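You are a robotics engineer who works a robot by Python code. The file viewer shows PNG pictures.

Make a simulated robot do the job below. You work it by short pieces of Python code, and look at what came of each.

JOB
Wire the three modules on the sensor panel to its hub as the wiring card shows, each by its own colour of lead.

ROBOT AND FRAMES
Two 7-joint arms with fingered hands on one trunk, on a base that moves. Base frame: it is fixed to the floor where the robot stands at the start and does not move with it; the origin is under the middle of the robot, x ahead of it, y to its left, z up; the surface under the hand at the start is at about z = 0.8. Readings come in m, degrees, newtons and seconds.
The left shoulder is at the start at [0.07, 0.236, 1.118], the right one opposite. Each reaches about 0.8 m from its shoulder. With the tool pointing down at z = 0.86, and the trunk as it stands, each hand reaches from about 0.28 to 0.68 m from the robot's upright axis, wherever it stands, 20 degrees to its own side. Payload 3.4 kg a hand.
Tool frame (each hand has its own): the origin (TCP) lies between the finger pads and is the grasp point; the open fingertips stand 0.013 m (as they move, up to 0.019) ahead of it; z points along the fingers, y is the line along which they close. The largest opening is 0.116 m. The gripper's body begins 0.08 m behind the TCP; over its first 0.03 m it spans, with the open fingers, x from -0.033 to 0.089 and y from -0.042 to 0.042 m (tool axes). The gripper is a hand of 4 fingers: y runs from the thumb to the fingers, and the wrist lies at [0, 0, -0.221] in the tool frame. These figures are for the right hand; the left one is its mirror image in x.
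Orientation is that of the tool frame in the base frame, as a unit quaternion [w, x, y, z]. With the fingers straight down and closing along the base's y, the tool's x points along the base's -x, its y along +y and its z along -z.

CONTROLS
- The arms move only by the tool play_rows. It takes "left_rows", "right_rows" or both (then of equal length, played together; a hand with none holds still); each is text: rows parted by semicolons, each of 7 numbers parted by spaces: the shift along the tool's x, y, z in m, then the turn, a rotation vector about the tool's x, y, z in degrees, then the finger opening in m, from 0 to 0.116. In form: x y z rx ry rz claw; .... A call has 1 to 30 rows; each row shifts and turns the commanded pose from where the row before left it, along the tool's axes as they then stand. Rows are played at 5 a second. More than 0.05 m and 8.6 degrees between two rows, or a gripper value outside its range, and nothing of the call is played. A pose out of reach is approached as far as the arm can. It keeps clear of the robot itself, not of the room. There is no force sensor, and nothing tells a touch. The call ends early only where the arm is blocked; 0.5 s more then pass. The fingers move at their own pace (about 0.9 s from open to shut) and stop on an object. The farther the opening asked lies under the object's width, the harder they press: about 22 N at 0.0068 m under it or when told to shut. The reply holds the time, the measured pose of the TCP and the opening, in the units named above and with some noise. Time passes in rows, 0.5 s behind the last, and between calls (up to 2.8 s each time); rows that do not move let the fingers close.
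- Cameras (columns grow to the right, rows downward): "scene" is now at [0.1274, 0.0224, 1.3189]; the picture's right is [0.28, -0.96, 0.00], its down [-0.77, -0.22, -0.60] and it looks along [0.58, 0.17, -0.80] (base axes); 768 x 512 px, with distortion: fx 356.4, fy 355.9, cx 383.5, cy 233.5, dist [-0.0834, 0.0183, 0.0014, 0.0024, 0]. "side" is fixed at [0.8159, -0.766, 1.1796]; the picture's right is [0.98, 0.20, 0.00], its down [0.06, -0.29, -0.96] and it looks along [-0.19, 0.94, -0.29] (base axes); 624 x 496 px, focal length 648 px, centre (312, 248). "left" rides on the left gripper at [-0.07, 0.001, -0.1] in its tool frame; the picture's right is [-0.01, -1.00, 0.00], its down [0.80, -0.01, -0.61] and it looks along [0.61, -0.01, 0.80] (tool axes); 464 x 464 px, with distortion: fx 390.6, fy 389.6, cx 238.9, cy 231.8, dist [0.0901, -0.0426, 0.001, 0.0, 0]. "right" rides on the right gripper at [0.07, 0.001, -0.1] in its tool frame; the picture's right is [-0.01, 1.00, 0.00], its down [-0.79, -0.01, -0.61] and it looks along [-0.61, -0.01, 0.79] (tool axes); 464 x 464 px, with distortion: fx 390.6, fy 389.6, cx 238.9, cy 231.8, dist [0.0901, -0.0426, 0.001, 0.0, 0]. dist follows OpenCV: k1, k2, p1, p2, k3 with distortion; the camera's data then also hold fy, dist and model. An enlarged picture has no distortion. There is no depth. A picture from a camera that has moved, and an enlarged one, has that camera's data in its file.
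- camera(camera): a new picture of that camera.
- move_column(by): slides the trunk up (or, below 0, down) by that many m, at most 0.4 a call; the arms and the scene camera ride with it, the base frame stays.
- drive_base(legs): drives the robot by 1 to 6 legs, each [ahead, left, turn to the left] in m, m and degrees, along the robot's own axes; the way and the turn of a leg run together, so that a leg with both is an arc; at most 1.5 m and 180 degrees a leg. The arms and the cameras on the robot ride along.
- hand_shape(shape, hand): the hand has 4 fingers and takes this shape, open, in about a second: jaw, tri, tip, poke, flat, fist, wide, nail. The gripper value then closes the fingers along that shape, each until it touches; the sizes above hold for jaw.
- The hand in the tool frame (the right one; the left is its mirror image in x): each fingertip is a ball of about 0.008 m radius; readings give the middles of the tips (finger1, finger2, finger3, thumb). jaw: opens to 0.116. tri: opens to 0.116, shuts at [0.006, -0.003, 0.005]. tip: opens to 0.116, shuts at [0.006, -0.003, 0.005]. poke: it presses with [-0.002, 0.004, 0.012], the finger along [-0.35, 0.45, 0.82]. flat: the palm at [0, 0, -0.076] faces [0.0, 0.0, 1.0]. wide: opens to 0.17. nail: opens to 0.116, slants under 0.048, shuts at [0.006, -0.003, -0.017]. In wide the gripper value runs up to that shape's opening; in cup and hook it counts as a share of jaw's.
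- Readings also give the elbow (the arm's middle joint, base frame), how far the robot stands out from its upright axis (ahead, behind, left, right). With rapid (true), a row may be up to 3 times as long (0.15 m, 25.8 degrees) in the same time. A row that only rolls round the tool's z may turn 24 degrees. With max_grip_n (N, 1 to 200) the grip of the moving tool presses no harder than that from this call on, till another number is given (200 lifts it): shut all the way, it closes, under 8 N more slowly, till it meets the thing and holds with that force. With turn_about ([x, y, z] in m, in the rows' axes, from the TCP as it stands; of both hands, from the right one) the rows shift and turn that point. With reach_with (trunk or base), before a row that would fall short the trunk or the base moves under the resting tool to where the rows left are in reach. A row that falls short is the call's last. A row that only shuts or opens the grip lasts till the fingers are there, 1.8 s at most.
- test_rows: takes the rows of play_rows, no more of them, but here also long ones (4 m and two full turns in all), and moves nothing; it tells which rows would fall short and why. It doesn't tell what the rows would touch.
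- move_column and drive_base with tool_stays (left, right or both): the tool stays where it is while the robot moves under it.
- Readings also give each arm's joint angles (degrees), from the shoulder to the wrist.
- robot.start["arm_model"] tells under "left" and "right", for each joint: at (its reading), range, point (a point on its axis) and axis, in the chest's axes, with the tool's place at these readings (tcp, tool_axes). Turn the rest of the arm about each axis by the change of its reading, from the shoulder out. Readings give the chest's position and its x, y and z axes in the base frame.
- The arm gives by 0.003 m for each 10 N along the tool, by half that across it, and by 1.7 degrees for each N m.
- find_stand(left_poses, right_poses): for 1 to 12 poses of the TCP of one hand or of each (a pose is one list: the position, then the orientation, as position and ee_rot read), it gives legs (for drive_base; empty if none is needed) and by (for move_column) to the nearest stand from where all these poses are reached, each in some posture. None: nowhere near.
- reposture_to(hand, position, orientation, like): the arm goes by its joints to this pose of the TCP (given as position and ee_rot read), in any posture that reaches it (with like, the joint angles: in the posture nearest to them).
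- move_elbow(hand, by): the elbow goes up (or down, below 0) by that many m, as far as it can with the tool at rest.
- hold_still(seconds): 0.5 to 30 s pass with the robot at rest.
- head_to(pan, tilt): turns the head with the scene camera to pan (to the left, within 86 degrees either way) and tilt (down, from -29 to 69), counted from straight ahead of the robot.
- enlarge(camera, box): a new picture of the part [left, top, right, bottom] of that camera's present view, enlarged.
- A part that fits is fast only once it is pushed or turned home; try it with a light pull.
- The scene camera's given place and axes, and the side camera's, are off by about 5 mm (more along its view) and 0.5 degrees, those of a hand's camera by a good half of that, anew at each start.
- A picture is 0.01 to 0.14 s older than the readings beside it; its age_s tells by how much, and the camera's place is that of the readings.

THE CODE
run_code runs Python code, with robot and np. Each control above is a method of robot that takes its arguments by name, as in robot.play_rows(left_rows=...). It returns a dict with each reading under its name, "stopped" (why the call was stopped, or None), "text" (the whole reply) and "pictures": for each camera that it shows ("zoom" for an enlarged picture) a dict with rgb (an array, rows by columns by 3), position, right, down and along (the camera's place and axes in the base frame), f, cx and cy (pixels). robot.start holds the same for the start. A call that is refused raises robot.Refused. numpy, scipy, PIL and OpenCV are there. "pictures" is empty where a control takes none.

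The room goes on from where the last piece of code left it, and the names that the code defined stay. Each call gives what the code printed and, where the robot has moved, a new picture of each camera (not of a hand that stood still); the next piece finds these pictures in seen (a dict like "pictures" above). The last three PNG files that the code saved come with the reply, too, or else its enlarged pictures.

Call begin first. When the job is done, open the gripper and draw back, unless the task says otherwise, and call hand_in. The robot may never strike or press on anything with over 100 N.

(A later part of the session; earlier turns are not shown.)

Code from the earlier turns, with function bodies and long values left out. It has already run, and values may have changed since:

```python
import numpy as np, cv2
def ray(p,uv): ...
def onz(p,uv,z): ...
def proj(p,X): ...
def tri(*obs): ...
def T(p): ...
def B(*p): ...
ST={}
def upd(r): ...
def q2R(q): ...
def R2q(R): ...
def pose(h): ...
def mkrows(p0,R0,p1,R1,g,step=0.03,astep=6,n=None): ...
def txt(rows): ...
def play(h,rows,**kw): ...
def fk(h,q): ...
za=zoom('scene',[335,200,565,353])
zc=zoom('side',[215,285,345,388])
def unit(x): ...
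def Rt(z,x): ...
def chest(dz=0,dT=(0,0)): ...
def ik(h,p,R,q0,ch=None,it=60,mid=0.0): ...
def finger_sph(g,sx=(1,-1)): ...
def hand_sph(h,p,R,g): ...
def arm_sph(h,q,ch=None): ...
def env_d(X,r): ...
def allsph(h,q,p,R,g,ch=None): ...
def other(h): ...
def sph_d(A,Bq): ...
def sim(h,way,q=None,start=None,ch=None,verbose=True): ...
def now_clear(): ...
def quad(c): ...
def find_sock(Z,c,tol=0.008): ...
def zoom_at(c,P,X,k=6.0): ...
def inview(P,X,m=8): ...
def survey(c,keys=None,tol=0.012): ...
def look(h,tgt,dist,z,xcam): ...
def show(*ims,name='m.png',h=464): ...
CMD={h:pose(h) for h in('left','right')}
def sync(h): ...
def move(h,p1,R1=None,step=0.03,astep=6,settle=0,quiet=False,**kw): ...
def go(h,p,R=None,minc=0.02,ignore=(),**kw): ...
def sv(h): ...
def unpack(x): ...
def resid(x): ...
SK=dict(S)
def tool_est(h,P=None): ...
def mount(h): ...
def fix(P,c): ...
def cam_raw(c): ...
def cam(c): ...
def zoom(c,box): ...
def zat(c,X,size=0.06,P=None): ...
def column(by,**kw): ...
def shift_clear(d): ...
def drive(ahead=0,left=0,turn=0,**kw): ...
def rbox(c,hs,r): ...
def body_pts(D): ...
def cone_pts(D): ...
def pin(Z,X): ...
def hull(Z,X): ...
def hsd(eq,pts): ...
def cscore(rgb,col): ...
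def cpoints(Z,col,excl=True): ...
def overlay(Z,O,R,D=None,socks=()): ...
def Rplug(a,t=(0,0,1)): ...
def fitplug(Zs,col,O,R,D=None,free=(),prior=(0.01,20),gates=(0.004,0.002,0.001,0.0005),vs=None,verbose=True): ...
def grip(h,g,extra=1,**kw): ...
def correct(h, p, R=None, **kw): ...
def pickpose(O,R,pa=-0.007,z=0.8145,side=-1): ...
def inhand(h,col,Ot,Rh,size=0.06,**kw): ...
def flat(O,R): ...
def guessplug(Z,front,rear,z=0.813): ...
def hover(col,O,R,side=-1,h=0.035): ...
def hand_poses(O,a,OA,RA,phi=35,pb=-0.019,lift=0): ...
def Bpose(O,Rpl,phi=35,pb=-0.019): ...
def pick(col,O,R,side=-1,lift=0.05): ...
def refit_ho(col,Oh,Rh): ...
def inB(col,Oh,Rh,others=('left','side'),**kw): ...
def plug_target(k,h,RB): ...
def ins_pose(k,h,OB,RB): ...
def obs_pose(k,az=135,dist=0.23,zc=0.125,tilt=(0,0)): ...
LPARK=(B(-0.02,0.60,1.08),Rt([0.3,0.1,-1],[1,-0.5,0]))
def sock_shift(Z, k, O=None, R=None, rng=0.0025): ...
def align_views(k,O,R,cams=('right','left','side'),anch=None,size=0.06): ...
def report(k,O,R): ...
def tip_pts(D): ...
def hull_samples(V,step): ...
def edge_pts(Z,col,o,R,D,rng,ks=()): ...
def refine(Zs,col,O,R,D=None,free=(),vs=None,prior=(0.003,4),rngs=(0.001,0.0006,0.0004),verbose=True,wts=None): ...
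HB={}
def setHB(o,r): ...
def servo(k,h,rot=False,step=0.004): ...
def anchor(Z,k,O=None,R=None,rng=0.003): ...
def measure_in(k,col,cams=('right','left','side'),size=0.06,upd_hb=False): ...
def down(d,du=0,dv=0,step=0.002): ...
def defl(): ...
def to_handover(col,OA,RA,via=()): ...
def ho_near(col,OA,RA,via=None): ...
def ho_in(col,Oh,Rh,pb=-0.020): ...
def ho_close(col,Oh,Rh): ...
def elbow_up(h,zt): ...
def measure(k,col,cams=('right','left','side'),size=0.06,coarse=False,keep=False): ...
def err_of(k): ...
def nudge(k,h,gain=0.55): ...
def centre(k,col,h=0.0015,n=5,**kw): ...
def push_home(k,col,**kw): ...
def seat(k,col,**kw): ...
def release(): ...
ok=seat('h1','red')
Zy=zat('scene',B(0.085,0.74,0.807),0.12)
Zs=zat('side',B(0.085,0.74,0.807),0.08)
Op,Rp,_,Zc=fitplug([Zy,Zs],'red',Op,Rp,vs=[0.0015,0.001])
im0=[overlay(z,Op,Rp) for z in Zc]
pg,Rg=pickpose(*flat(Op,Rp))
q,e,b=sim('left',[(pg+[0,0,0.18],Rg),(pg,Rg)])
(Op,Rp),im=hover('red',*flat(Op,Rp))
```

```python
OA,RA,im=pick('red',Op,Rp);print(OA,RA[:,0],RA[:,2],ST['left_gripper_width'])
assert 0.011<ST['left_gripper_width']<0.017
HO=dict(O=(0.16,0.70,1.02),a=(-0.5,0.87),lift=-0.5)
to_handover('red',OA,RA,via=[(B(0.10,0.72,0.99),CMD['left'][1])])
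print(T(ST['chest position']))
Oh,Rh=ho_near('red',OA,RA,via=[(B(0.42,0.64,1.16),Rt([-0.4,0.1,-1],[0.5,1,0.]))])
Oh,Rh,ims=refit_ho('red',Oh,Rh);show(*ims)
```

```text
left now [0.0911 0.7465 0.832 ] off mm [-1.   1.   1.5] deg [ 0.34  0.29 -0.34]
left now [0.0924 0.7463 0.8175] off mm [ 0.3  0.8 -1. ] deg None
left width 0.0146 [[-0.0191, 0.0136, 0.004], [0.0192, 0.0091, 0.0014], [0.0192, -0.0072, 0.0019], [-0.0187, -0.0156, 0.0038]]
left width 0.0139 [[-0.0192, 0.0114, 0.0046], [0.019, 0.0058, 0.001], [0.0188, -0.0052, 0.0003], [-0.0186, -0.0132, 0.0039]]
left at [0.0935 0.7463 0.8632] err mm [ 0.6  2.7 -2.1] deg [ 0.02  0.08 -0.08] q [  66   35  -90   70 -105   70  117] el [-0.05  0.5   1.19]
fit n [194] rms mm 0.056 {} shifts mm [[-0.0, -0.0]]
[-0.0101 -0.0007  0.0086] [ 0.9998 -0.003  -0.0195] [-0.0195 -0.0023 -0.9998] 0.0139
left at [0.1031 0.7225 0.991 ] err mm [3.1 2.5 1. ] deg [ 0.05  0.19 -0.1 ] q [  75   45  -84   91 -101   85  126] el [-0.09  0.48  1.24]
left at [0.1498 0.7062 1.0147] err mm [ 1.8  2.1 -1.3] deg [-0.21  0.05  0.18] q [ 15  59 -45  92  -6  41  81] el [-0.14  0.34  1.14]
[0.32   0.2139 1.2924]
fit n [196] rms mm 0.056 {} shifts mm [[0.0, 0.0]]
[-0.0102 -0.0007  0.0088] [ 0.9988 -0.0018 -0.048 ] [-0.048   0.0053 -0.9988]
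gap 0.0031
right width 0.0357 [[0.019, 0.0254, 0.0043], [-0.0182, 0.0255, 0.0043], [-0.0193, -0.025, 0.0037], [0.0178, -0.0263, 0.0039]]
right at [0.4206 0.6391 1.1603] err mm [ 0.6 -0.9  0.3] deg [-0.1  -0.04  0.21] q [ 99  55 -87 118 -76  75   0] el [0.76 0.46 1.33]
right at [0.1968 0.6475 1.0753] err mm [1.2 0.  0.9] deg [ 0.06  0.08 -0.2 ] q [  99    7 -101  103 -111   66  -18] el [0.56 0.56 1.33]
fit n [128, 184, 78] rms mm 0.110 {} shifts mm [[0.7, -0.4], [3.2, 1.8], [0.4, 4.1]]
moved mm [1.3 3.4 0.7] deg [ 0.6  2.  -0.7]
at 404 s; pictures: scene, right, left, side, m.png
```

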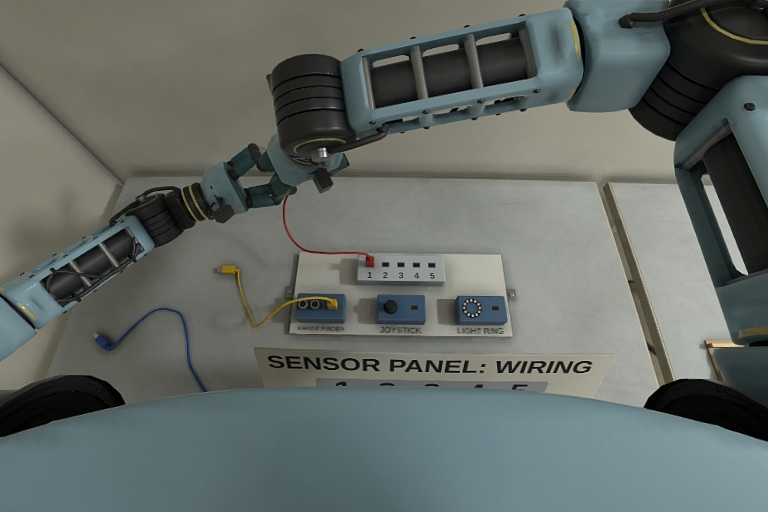

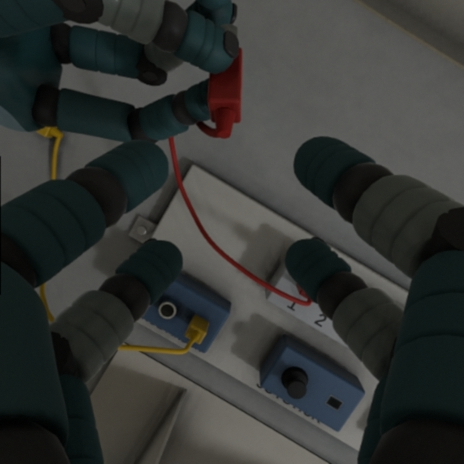

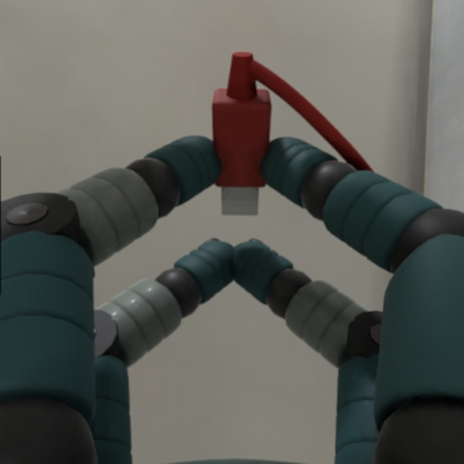

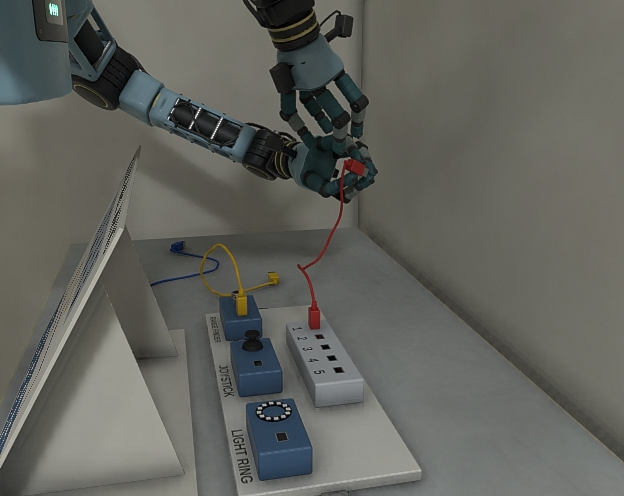

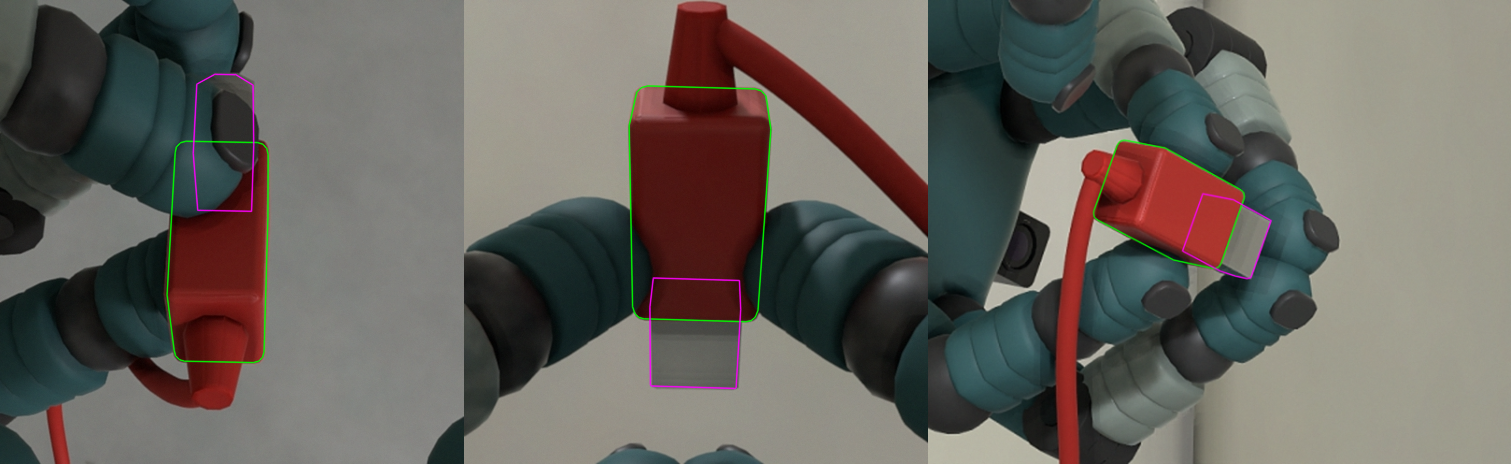

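```python
def Bpose(O,Rpl,phi=35,pb=-0.019,pn=0.0):
    a=Rpl[:,0];n=Rpl[:,1]*np.sign(Rpl[2,1]);c,s=np.cos(np.radians(phi)),np.sin(np.radians(phi))
    z=a*c-n*s;x=a*s+n*c;Rb=np.stack([x,np.cross(z,x),z],1)
    return O+a*pb+n*pn-Rb@np.array([0.019,0,0.004]),Rb
def ho_in(col,Oh,Rh,pb=-0.0205,pn=0.0025):
    pb_,Rb=Bpose(Oh,Rh,pb=pb,pn=pn)
    correct('right',pb_-Rb[:,2]*0.03,Rb,step=0.01)
    Oh,Rh,ims=refit_ho(col,Oh,Rh);pb_,Rb=Bpose(Oh,Rh,pb=pb,pn=pn)
    correct('right',pb_-Rb[:,2]*0.004,step=0.008)
    correct('right',pb_,step=0.004)
    Z=zat('right',Oh-Rh[:,0]*0.01,0.07)
    return Oh,Rh,ims+[overlay(Z,Oh,Rh)]
Oh,Rh,ims=ho_in('red',Oh,Rh)
ims2=ho_close('red',Oh,Rh);show(ims[-1],*ims2)
```

```text
right now [0.1847 0.656  1.0469] off mm [-1.1 -1.3  0.1] deg [-0.09 -0.25  0.61]
fit n [125, 76, 68] rms mm 0.134 {} shifts mm [[0.0, -0.0], [-0.8, 0.3], [-0.6, 2.1]]
moved mm [-1.9 -1.3  0.4] deg [-1.1  0.5  0.2]
right now [0.1787 0.6677 1.0249] off mm [-0.6  0.7 -1.3] deg None
right now [0.1795 0.668  1.0244] off mm [ 1.1 -0.7  1.7] deg None
right width 0.0158 [[0.019, 0.0168, 0.0044], [-0.0194, 0.015, 0.004], [-0.0191, -0.0155, 0.0041], [0.0174, -0.0155, 0.0047]]
right width 0.0078 [[0.0188, 0.013, 0.0035], [-0.019, 0.0047, 0.0018], [-0.019, -0.0063, 0.0017], [0.0175, -0.0105, 0.004]]
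left width 0.0405 [[-0.0191, 0.0282, 0.0049], [0.0191, 0.0271, 0.0043], [0.0187, -0.0287, 0.0045], [-0.0186, -0.0274, 0.005]]
left at [0.1223 0.6904 1.0155] err mm [ 0.7  0.8 -0.3] deg [-0.21  0.05  0.18] q [ 10  63 -42  94  -3  44  79] el [-0.15  0.32  1.16]
left at [0.0698 0.663  1.0143] err mm [ 0.7  2.3 -1.2] deg [-0.21  0.05  0.18] q [  3  70 -38  93   4  53  74] el [-0.17  0.31  1.19]
fit n [243, 158] rms mm 0.171 {} shifts mm [[0.0, -0.0], [0.3, -0.7]]
refine n [(108, 36), (63, 45)] med mm 0.034 {} shifts [[-0.0, -0.0], [-0.52, -1.53]]
OB [0.0305 0.0004 0.0216] a [ 0.5651 -0.0055  0.825 ] t [-0.0177 -0.9998  0.0054] pinch in plug [-21.   -0.5   0.5]
at 415 s; pictures: scene, right, left, side, m.png
```

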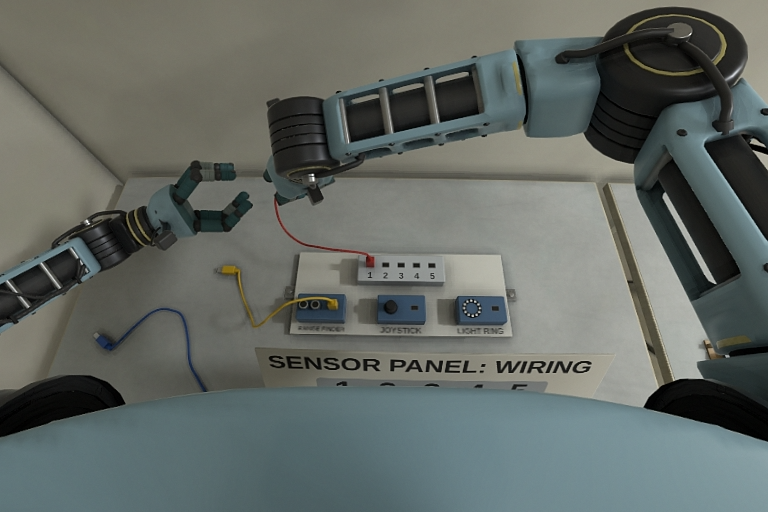

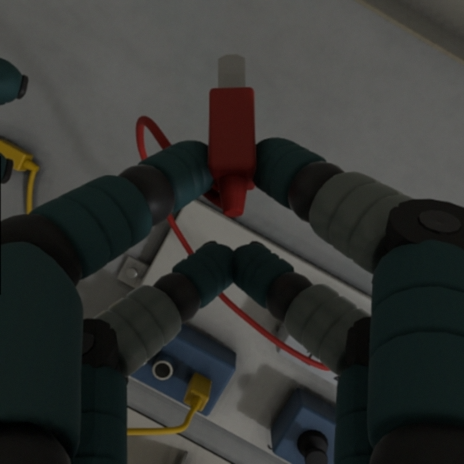

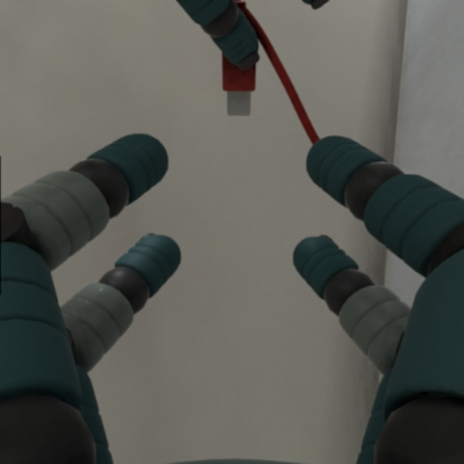

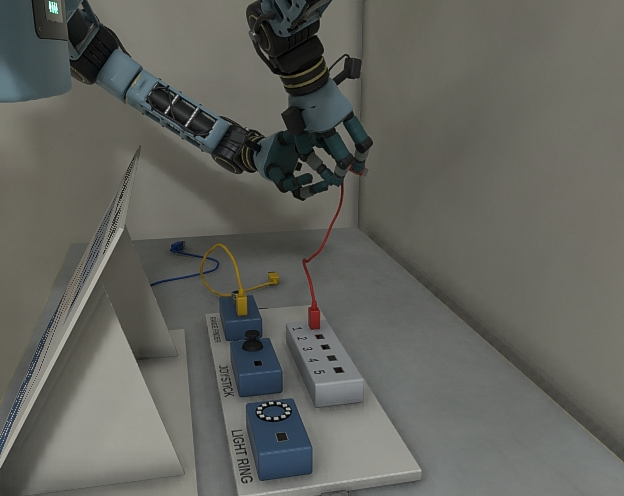

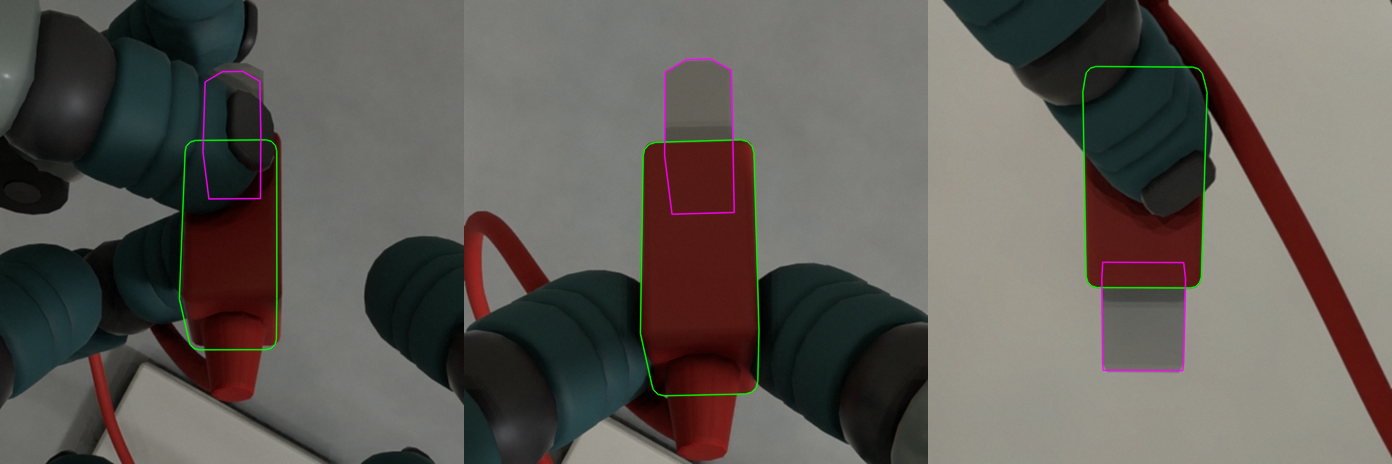

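```python
go('left',B(-0.01,0.66,1.07));go('left',B(-0.02,0.64,1.08),LPARK[1])
wi=ins_pose('js',0.015,HB['O'],HB['R'])
go('right',B(0.20,0.62,1.06),wi[1],step=0.012,astep=5,settle=1)
elbow_up('right',1.29)
go('right',B(0.27,0.53,1.07),step=0.012)
go('right',wi[0]+[0,0,0.09],step=0.012,settle=2);now_clear()
Z=zat('side',B(0.3,0.55,0.9),0.25);show(Z)
```

```text
left at [-0.0053  0.6613  1.0704] err mm [4.7 1.3 0.4] deg [-0.21  0.05  0.18] q [  0  83 -34  90  12  63  77] el [-0.19  0.3   1.25]
left at [-0.019   0.6414  1.0801] err mm [1.  1.4 0.1] deg [-0.27 -0.15 -0.21] q [ 40  81 -36 111 -82  84  -2] el [-0.19  0.33  1.26]
right at [0.2    0.621  1.0593] err mm [ 0.   1.  -0.7] deg [ 0.07 -0.08  0.17] q [ 76  20 -84 102 -97  59  81] el [0.62 0.54 1.23]
elbow right None [0.6187 0.5498 1.2908]
right at [0.2726 0.5289 1.0725] err mm [ 2.6 -1.1  2.5] deg [ 0.07 -0.08  0.17] q [  97   37 -104  131  -96   45   96] el [0.7  0.52 1.31]
right at [0.3637 0.5195 0.9962] err mm [2.9 1.6 0.4] deg [-0.02 -0.14  0.2 ] q [  89   58 -114  137 -104   39   80] el [0.77 0.45 1.28]
left {'back': 0.158, 'lwall': 0.133, 'card': 0.212, 'table': 0.257, 'panel': 0.264}
right {'back': 0.287, 'lwall': 0.715, 'card': 0.064, 'table': 0.173, 'panel': 0.131}
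between 0.351
at 435 s; pictures: scene, right, left, side, m.png
```

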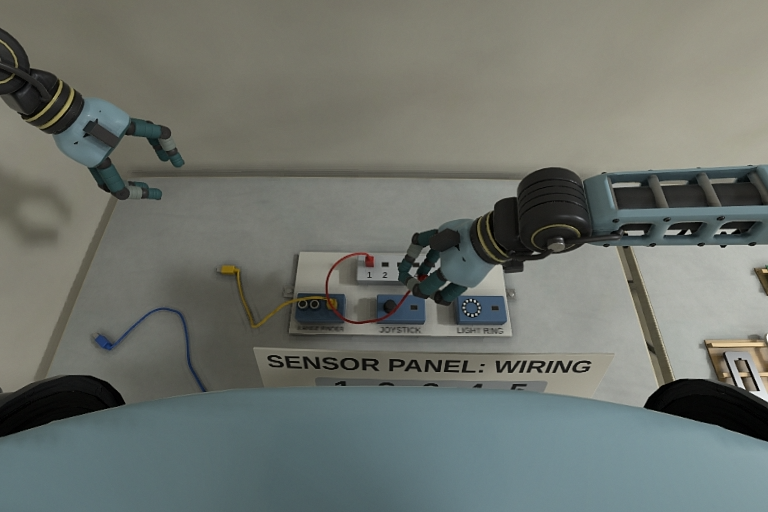

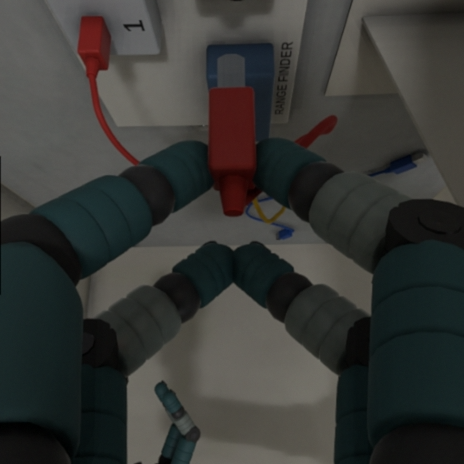

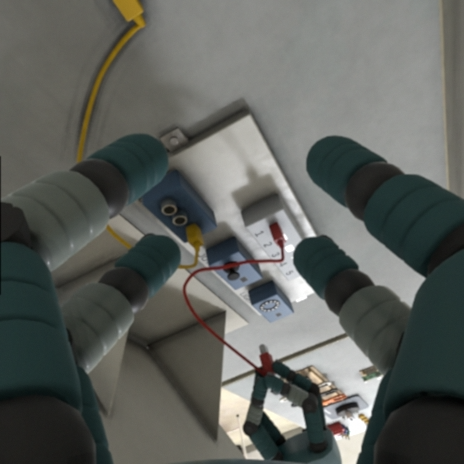

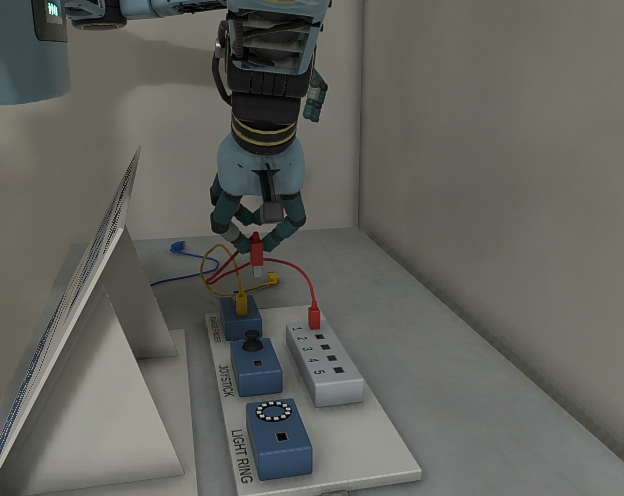

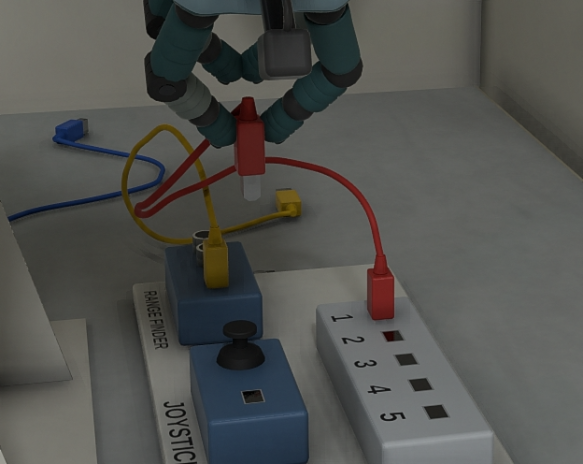

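```python
J,res=tri((fix(za['pictures']['zoom'] if 'pictures' in za else dict(za),'scene'),(354,268)),(fix(dict(zc),'side'),(178,232)));print('joystick top',T(J),res)
wf=ins_pose('js',-0.013,HB['O'],HB['R']);X,r=hand_sph('right',*wf,0.008);print('gap to cap',(np.linalg.norm(X-(J-[0,0,0.002]),axis=1)-r).min()-0.009,'other pair',T(wf[0]+wf[1]@[-0.019,0,0.002]))
go('right',*wi,step=0.01,minc=0.015,settle=1);now_clear()
wo=obs_pose('js',az=103,dist=0.235,zc=0.145);print(T(wo[0]))
grip('left',0.116)
go('left',wo[0]+B(-0.12,0.03,0.17),wo[1]);go('left',wo[0]+B(0,0.01,0.13),wo[1],minc=0.015)
sim('left',[wo])
```

```text
joystick top [0.3297 0.5172 0.8606] [0.0001, 0.0001]
gap to cap 0.013701199938631508 other pair [0.3439 0.5182 0.8869]
right at [0.3615 0.5171 0.9077] err mm [ 0.7 -0.8  1.9] deg [-0.02 -0.14  0.2 ] q [  76   51 -120  125 -118   30   82] el [0.75 0.47 1.24]
left {'back': 0.158, 'lwall': 0.133, 'card': 0.217, 'table': 0.257, 'panel': 0.263}
right {'back': 0.289, 'lwall': 0.713, 'card': 0.066, 'table': 0.085, 'panel': 0.043}
between 0.352
[0.3373 0.6763 0.8876]
left width 0.1152 [[-0.0193, 0.0657, 0.0052], [0.0192, 0.0655, 0.0052], [0.0191, -0.0647, 0.0047], [-0.0191, -0.0673, 0.0044]]
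left at [0.2187 0.7078 1.0535] err mm [ 1.4  1.5 -4.1] deg [0.13 0.1  0.41] q [  71   27  -69   90 -107  102  -19] el [-0.02  0.52  1.22]
left at [0.3397 0.689  1.0158] err mm [ 2.4  2.7 -1.8] deg [0.02 0.23 0.41] q [  70    8  -75   78 -112   98  -10] el [0.07 0.54 1.21]
sim left err 0.0000 q [  60.    6.  -82.   70. -119.   83.  -14.] {'back': 0.078, 'lwall': 0.392, 'card': 0.095, 'table': 0.075, 'panel': 0.033, 'other': 0.07}
at 443 s; pictures: scene, right, left, side
```

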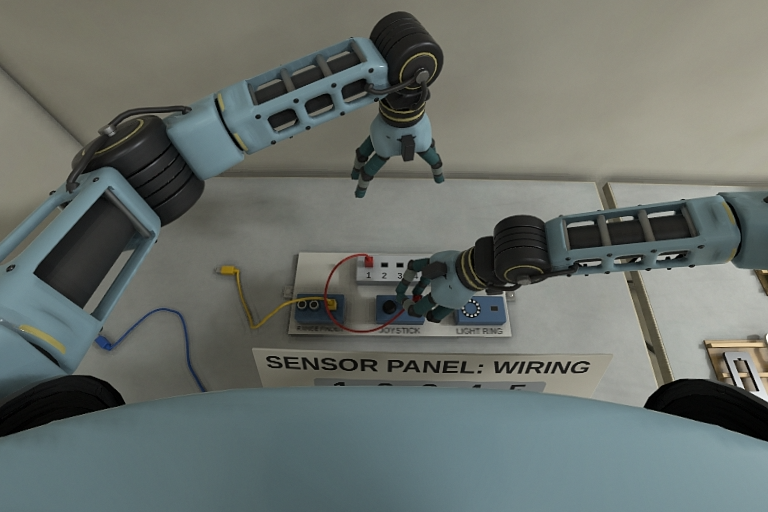

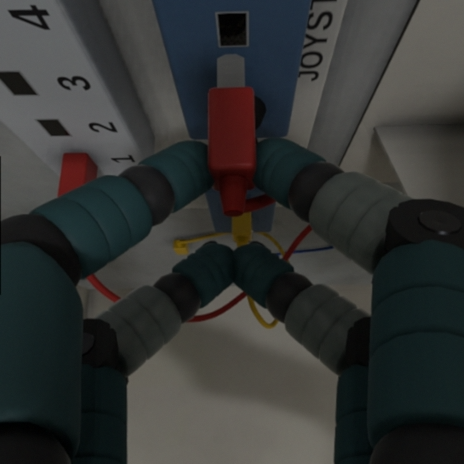

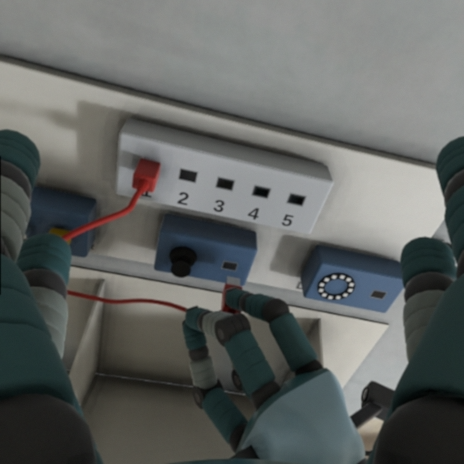

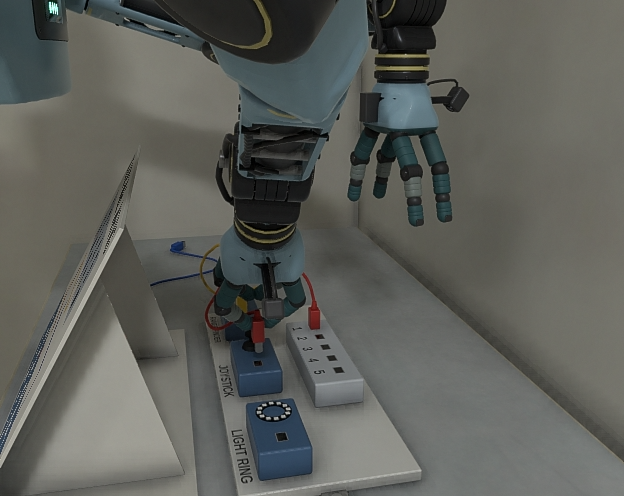

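```python
go('left',wo[0]+B(0,0.01,0.003),wo[1],settle=2)
def align(k,col,**kw):
    measure(k,col,coarse=True,**kw);show(*HB['ims'],name='m1.png')
    e=err_of(k);assert np.abs(e[:2]).max()<0.008
    servo(k,0.011,rot=True);measure(k,col,coarse=True,**kw)
    nudge(k,0.005);measure(k,col,keep=True,**kw)
    ok=centre(k,col,**kw);show(*HB['ims'],name='m2.png');return ok
print(align('js','red'))
```

```text
left at [0.3405 0.6884 0.8879] err mm [ 3.2  2.1 -2.7] deg [0.02 0.23 0.3 ] q [  61    4  -83   66 -118   83  -15] el [0.09 0.52 1.16]
   right js shift mm [-0.02 -0.51] score 0.3 [14, 14, 14, 14]
   left js shift mm [-0.44 -0.62] score 0.21 [14, 14, 14, 14]
   side js shift mm [0.06 0.08] score 0.3 [14, 14, 14, 14]
refine n [(108, 43), (67, 52), (55, 37)] med mm 0.048 {} shifts [[0.05, -0.06], [-0.0, -0.0], [0.04, -0.05]]
tip-socket mm (u,v,z) [ 3.18  0.45 17.38] lean deg (tip toward u,v) [0.2 0.4] yaw -0.3
   right js shift mm [0.16 0.58] score 0.3 [14, 14, 14, 14]
   left js shift mm [-0.31 -0.63] score 0.21 [14, 14, 14, 14]
   side js shift mm [0.07 0.08] score 0.3 [14, 14, 14, 14]
refine n [(101, 22), (63, 50), (65, 28)] med mm 0.049 {} shifts [[0.04, 0.07], [0.04, -0.04], [0.0, 0.02]]
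tip-socket mm (u,v,z) [-1.62 -0.65 10.68] lean deg (tip toward u,v) [ 0.1 -0.1] yaw 0.5
   right js shift mm [-0.14 -0.13] score 0.3 [10, 14, 9, 0]
refine n [(102, 8), (65, 16), (69, 8)] med mm 0.060 {} shifts [[-0.0, -0.1], [-0.01, 0.02], [0.0, -0.08]]
tip-socket mm (u,v,z) [-2.06  0.02  4.83] lean deg (tip toward u,v) [ 0.2 -0.3] yaw 0.6
   right js shift mm [-0.5  -0.19] score 0.3 [14, 14, 5, 0]
refine n [(103, 2), (59, 9), (74, 7)] med mm 0.055 {} shifts [[-0.01, -0.11], [-0.01, 0.01], [-0.0, -0.1]]
tip-socket mm (u,v,z) [-0.49  0.27  2.84] lean deg (tip toward u,v) [ 0.2 -0.3] yaw 0.7
   right js shift mm [-0.14 -0.52] score 0.3 [1, 14, 11, 0]
refine n [(102, 0), (59, 5), (77, 6)] med mm 0.057 {} shifts [[-0.04, -0.12], [-0.05, 0.06], [-0.0, -0.05]]
tip-socket mm (u,v,z) [ 0.33 -0.43  1.3 ] lean deg (tip toward u,v) [ 0.  -0.1] yaw 0.7
   right js shift mm [ 0.04 -0.38] score 0.3 [3, 14, 3, 0]
refine n [(103, 0), (51, 5), (76, 5)] med mm 0.059 {} shifts [[-0.03, -0.12], [-0.05, 0.06], [0.01, -0.06]]
tip-socket mm (u,v,z) [ 0.21 -0.03  1.06] lean deg (tip toward u,v) [ 0.2 -0.1] yaw 0.6
True
at 450 s; pictures: scene, right, left, side, m1.png, m2.png
```

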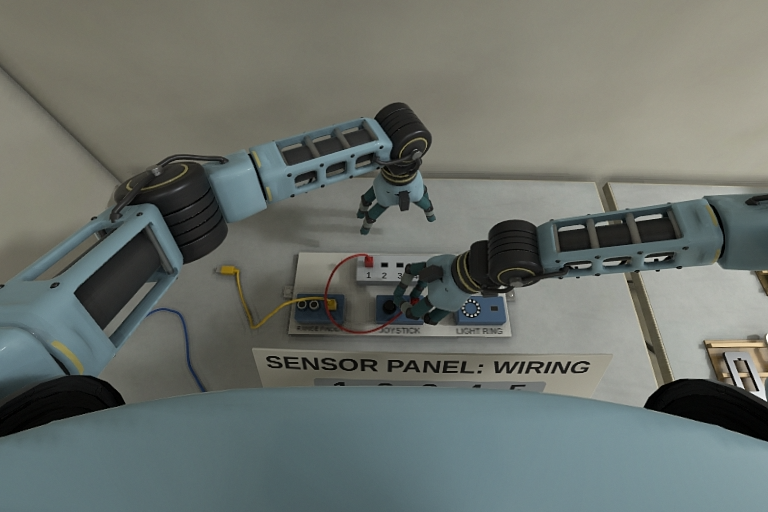

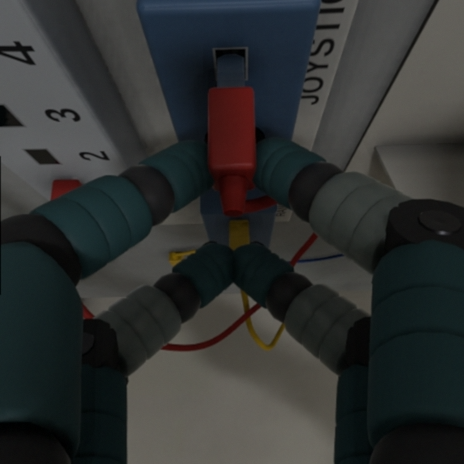

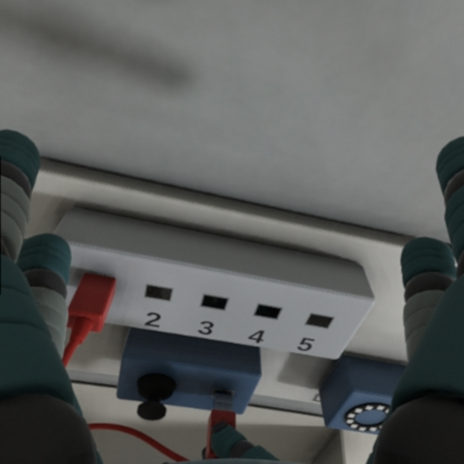

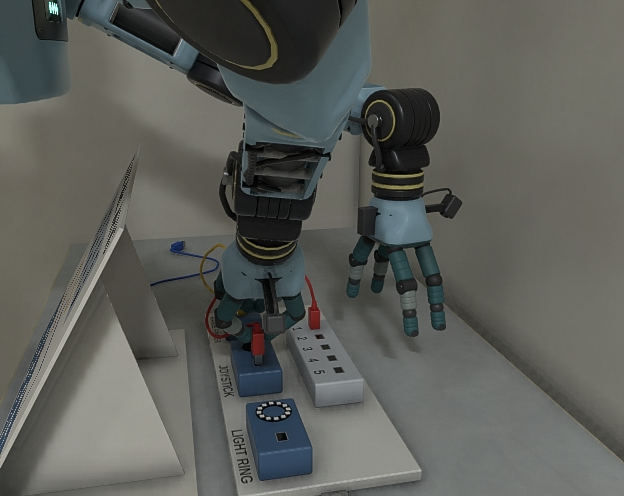

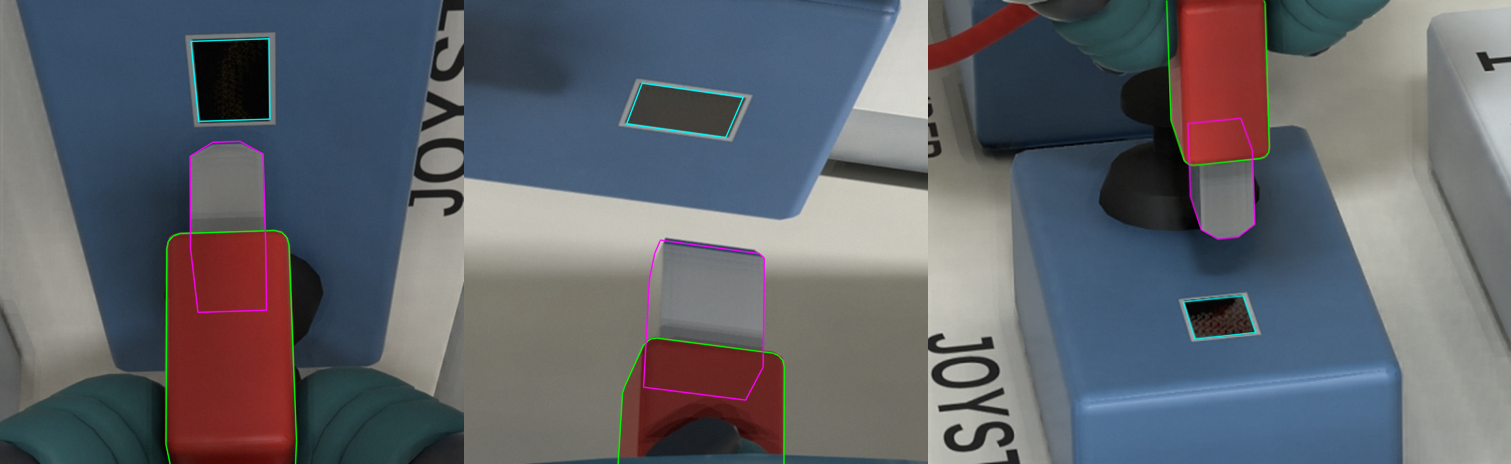

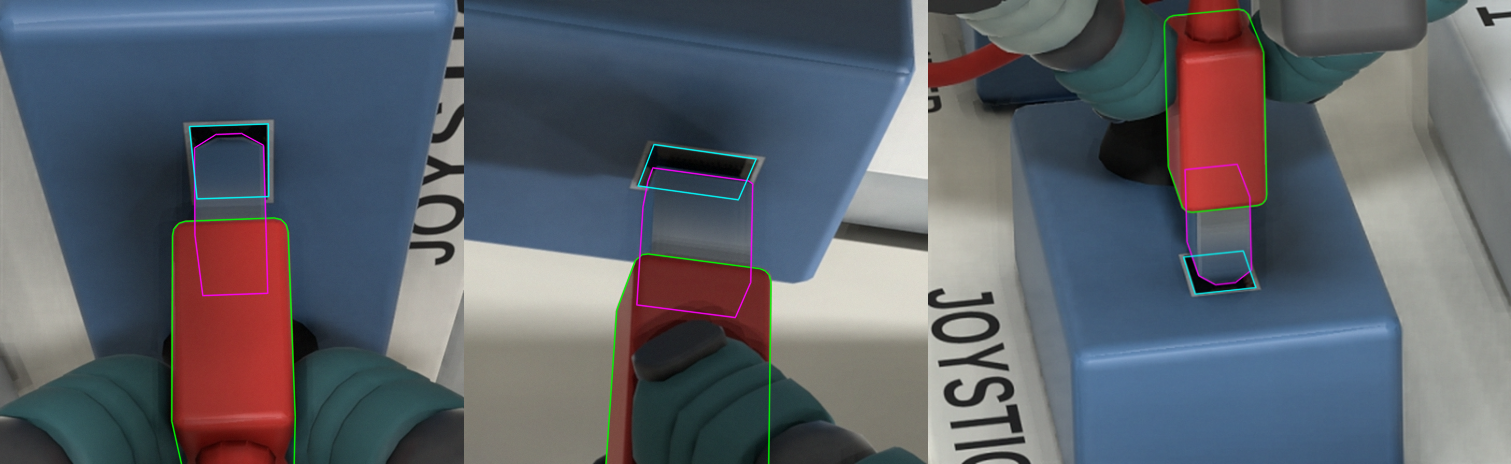

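```python
def push_home(k,col,**kw):
    z0=err_of(k)[2];cz0=CMD['right'][0][2]
    down(0.0045,du=0.0);measure_in(k,col,**kw)
    if err_of(k)[2]>-0.0015: print('NOT ENTERED');return False
    for i in range(8):
        e=err_of(k);lag=(cz0-CMD['right'][0][2])-(z0-e[2]);print('  lag mm',round(lag*1000,1))
        if e[2]<-0.0125: return True
        if lag>0.008: print('STUCK');return False
        lean=T(HB['r'][:,0])
        down(0.003,du=(0.0008 if e[2]<-0.005 else 0.0)+np.clip(0.02*lean[0],-0.001,0.001),dv=np.clip(0.015*lean[1],-0.0005,0.0005));measure_in(k,col,**kw)
    return False
ok=push_home('js','red');print(ok)
if ok: ok=seat('js','red');print(ok)
show(*HB['ims'])
```

```text
refine n [(107, 0), (56, 0), (80, 0)] med mm 0.037 {} shifts [[-0.39, 0.57], [-0.05, 0.09], [-0.0, 0.02]]
tip-socket mm (u,v,z) [ 0.23  0.   -2.88] lean deg (tip toward u,v) [-0.4 -0.4] yaw 0.9
  slip in hand mm [0.1 0.2 0.8] cmd-meas mm [-0.4  0.3 -1.6]
  lag mm 0.6
refine n [(103, 0), (51, 0), (79, 0)] med mm 0.044 {} shifts [[-0.1, 0.03], [-0.03, 0.1], [0.0, 0.01]]
tip-socket mm (u,v,z) [ 0.05  0.11 -4.42] lean deg (tip toward u,v) [ 0.2 -0.1] yaw -0.3
  slip in hand mm [ 0.9 -0.4  0.6] cmd-meas mm [ 0.6 -0.4 -3.3]
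  lag mm 2.0
refine n [(109, 0), (54, 0), (78, 0)] med mm 0.056 {} shifts [[-0.42, 0.58], [0.14, 0.18], [-0.0, 0.02]]
tip-socket mm (u,v,z) [ 0.25 -0.05 -7.09] lean deg (tip toward u,v) [ 0.2 -0. ] yaw -0.7
  slip in hand mm [-0.3  0.   0.5] cmd-meas mm [-0.7  0.2 -3.7]
  lag mm 2.3
refine n [(109, 0), (60, 0), (80, 0)] med mm 0.047 {} shifts [[-0.06, -0.9], [0.02, 0.14], [0.0, 0.0]]
tip-socket mm (u,v,z) [-0.03 -0.05 -8.34] lean deg (tip toward u,v) [-1.5 -0.6] yaw -0.5
  slip in hand mm [ 0.2 -0.4  0.1] cmd-meas mm [ 0.6 -0.5 -5.9]
  lag mm 4.1
refine n [(107, 10), (54, 0), (79, 0)] med mm 0.050 {} shifts [[-0.46, 0.26], [0.12, 0.02], [-0.01, 0.0]]
tip-socket mm (u,v,z) [ -0.19  -0.07 -11.78] lean deg (tip toward u,v) [-1.7 -0.3] yaw 0.1
  slip in hand mm [-0.7  0.2  1.1] cmd-meas mm [ 0.1  0.1 -4.4]
  lag mm 3.7
refine n [(111, 0), (49, 0), (78, 0)] med mm 0.036 {} shifts [[-0.1, -0.27], [0.16, -0.04], [-0.01, -0.01]]
tip-socket mm (u,v,z) [  0.11  -0.15 -13.12] lean deg (tip toward u,v) [-0.2 -0.4] yaw 0.2
  slip in hand mm [ 0.1 -0.3  1. ] cmd-meas mm [ 1.  -0.3 -6.2]
  lag mm 5.3
True
refine n [(110, 0), (49, 0), (74, 0)] med mm 0.037 {} shifts [[-0.19, -0.34], [-0.41, 0.7], [0.05, 0.07]]
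tip-socket mm (u,v,z) [ -0.05  -0.05 -13.29] lean deg (tip toward u,v) [-0.5 -0.4] yaw 0.1
  slip in hand mm [-0.1 -0.2  1.2] cmd-meas mm [ 0.8 -0.4 -6.8]
refine n [(106, 0), (53, 0), (79, 0)] med mm 0.040 {} shifts [[0.71, 0.49], [0.23, -0.32], [-0.02, -0.03]]
tip-socket mm (u,v,z) [  0.8   -0.04 -12.82] lean deg (tip toward u,v) [0.3 0.2] yaw 0.2
  slip in hand mm [ 0.  -1.   0.4] cmd-meas mm [-1.8 -1.  -0.6]
refine n [(108, 0), (46, 0), (81, 0)] med mm 0.036 {} shifts [[0.14, -0.77], [0.11, -0.41], [-0.03, -0.05]]
tip-socket mm (u,v,z) [  0.63  -0.06 -12.83] lean deg (tip toward u,v) [-0.1  0.3] yaw 0.1
  slip in hand mm [ 0.7 -0.2  1.4] cmd-meas mm [ 1.  -0.2 -6.1]
depth pressed/pulled/pressed mm [-13.29 -12.82 -12.83]
True
at 461 s; pictures: scene, right, side, m.png
```

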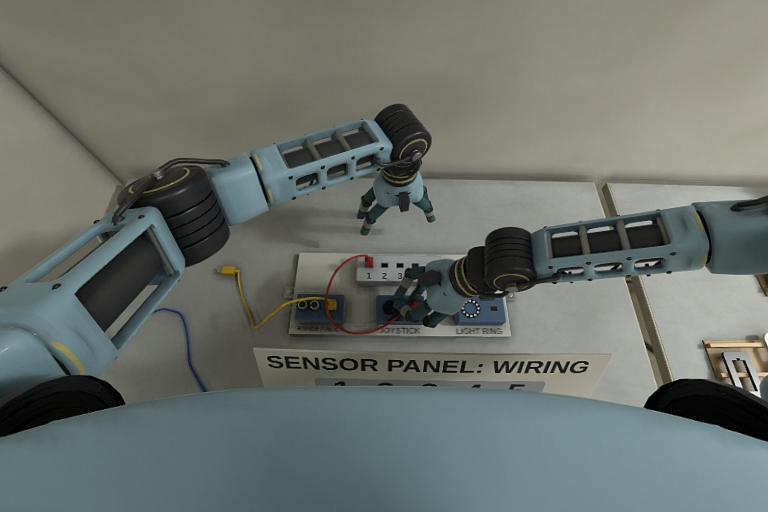

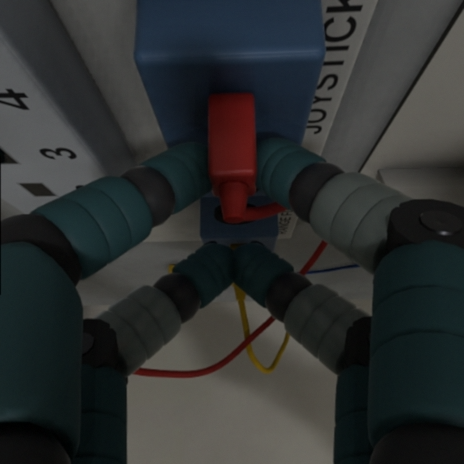

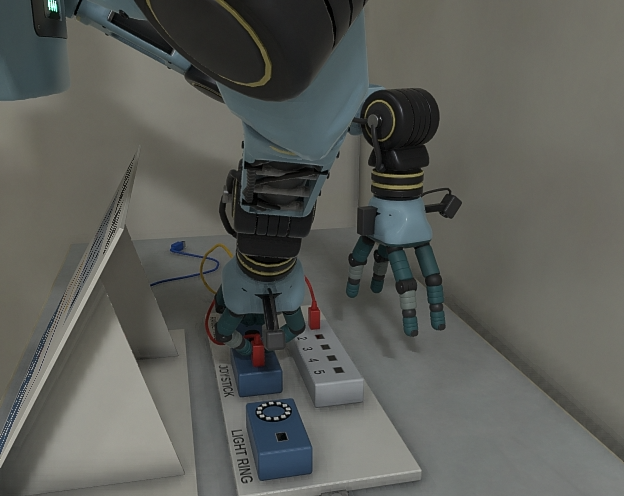

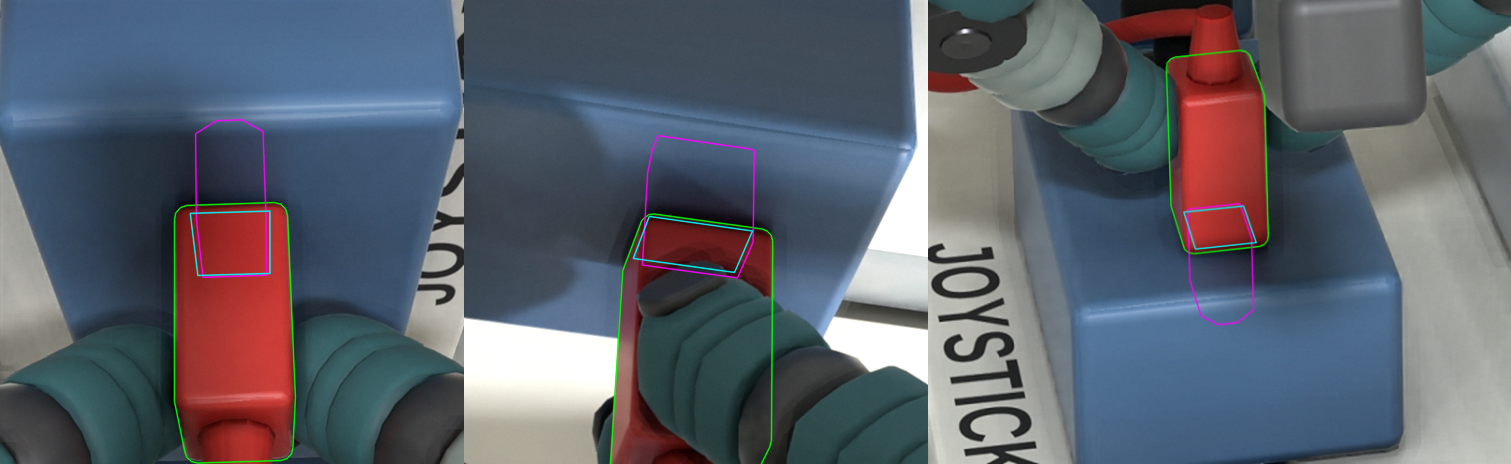

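```python
release()
Z=zat('side',SK['js']+[0,0,0.015],0.08);Z2=zat('left',SK['js']+[0,0,0.01],0.06);show(Z,Z2)
go('left',CMD['left'][0]+B(0,0,0.17))
go('right',B(0.60,0.60,1.12))
grip('left',0.032)
go('left',B(0.05,0.62,1.10),Rt([0,0,-1],[1,-0.4,0]))
```

```text
right width 0.0405 [[0.0184, 0.028, 0.0045], [-0.0189, 0.028, 0.0048], [-0.0193, -0.0274, 0.0034], [0.0171, -0.0284, 0.0035]]
right at [0.377  0.5175 0.8988] err mm [ 0.2 -0.3  1.3] deg [-0.19 -0.19  0.37] q [  78   53 -122  124 -114   28   76] el [0.76 0.46 1.24]
right at [0.4224 0.5202 0.9648] err mm [0.1 2.2 1.4] deg [-0.19 -0.19  0.37] q [  88   68 -121  134  -97   36   60] el [0.8  0.4  1.27]
left at [0.3403 0.6865 1.0595] err mm [ 3.   0.3 -1.1] deg [0.14 0.22 0.41] q [  74    8  -72   80 -109  102   -9] el [0.07 0.55 1.23]
right at [0.6016 0.6032 1.1231] err mm [1.6 3.2 3.1] deg [-0.25 -0.1   0.39] q [ 103   89 -101  114  -57   78   23] el [0.83 0.31 1.3 ]
left width 0.0314 [[-0.019, 0.0243, 0.0055], [0.0195, 0.0235, 0.0046], [0.0188, -0.0239, 0.0049], [-0.0183, -0.0243, 0.0056]]
left at [0.0536 0.6202 1.0991] err mm [ 3.6  0.2 -0.9] deg [-0.4   0.08 -0.01] q [ 70  66 -62 119 -93 102  29] el [-0.16  0.41  1.26]
at 476 s; pictures: scene, right, left, side, m.png
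```

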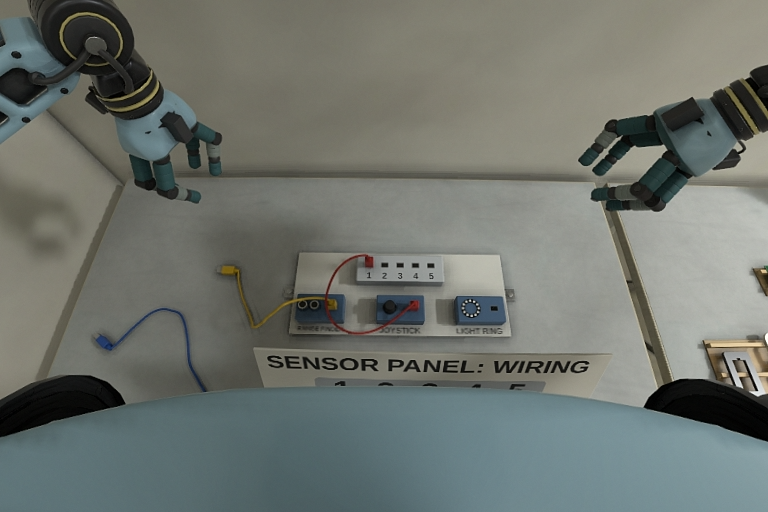

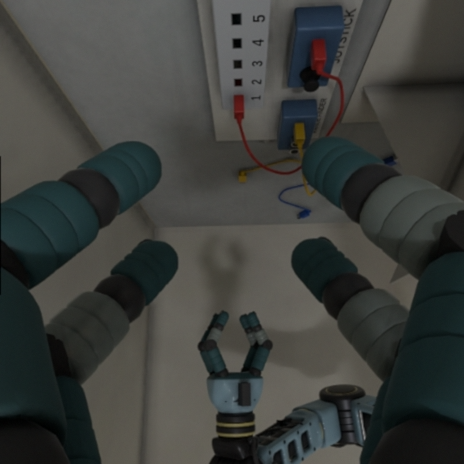

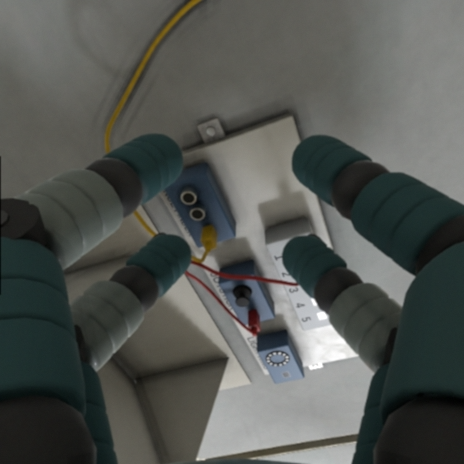

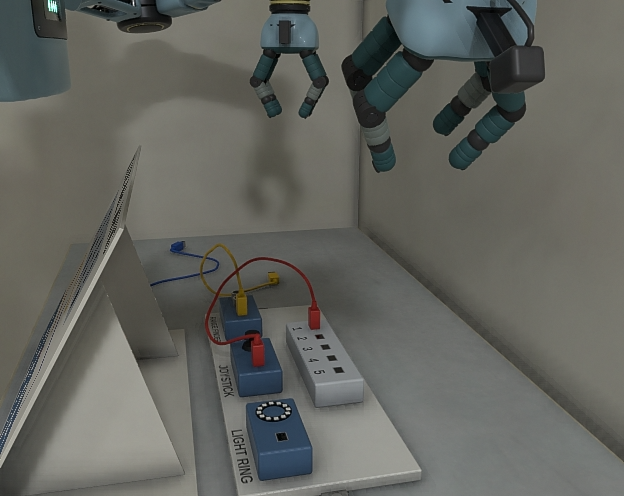

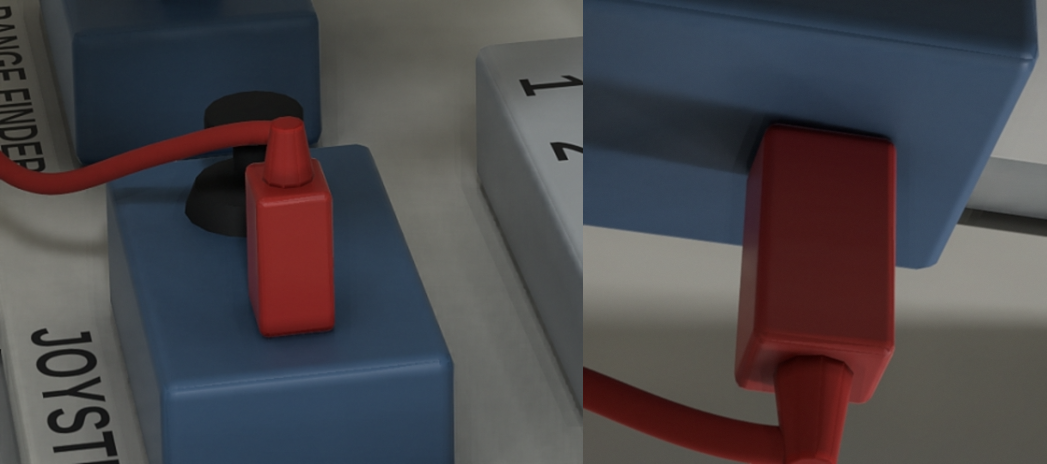

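```python
column(0.10)
drive(-0.135)
now_clear()
go('left',B(0.0,0.46,1.12),Rt([0,0,-1],[0.91,-0.41,0]))
Zy=zat('scene',B(0.04,0.32,0.807),0.12);Zf=zat('scene',B(-0.24,0.47,0.807),0.12);Zs=zat('side',B(-0.24,0.47,0.807),0.08);show(Zy,Zf,Zs,h=400)
```

```text
col None [0.3198 0.214  1.3927]
base None [0.3209 0.0791 1.392 ] [0.2033, -0.2609, 24.5]
left {'back': 0.311, 'lwall': 0.162, 'card': 0.16, 'table': 0.386, 'panel': 0.348}
right {'back': 0.33, 'lwall': 0.876, 'card': 0.142, 'table': 0.399, 'panel': 0.365}
between 0.352
left at [0.002  0.4604 1.1193] err mm [ 2.   0.4 -0.7] deg [0.28 0.23 0.02] q [ 60  80 -68 123 -99  86  18] el [-0.18  0.21  1.36]
at 482 s; pictures: scene, right, left, side, m.png
```

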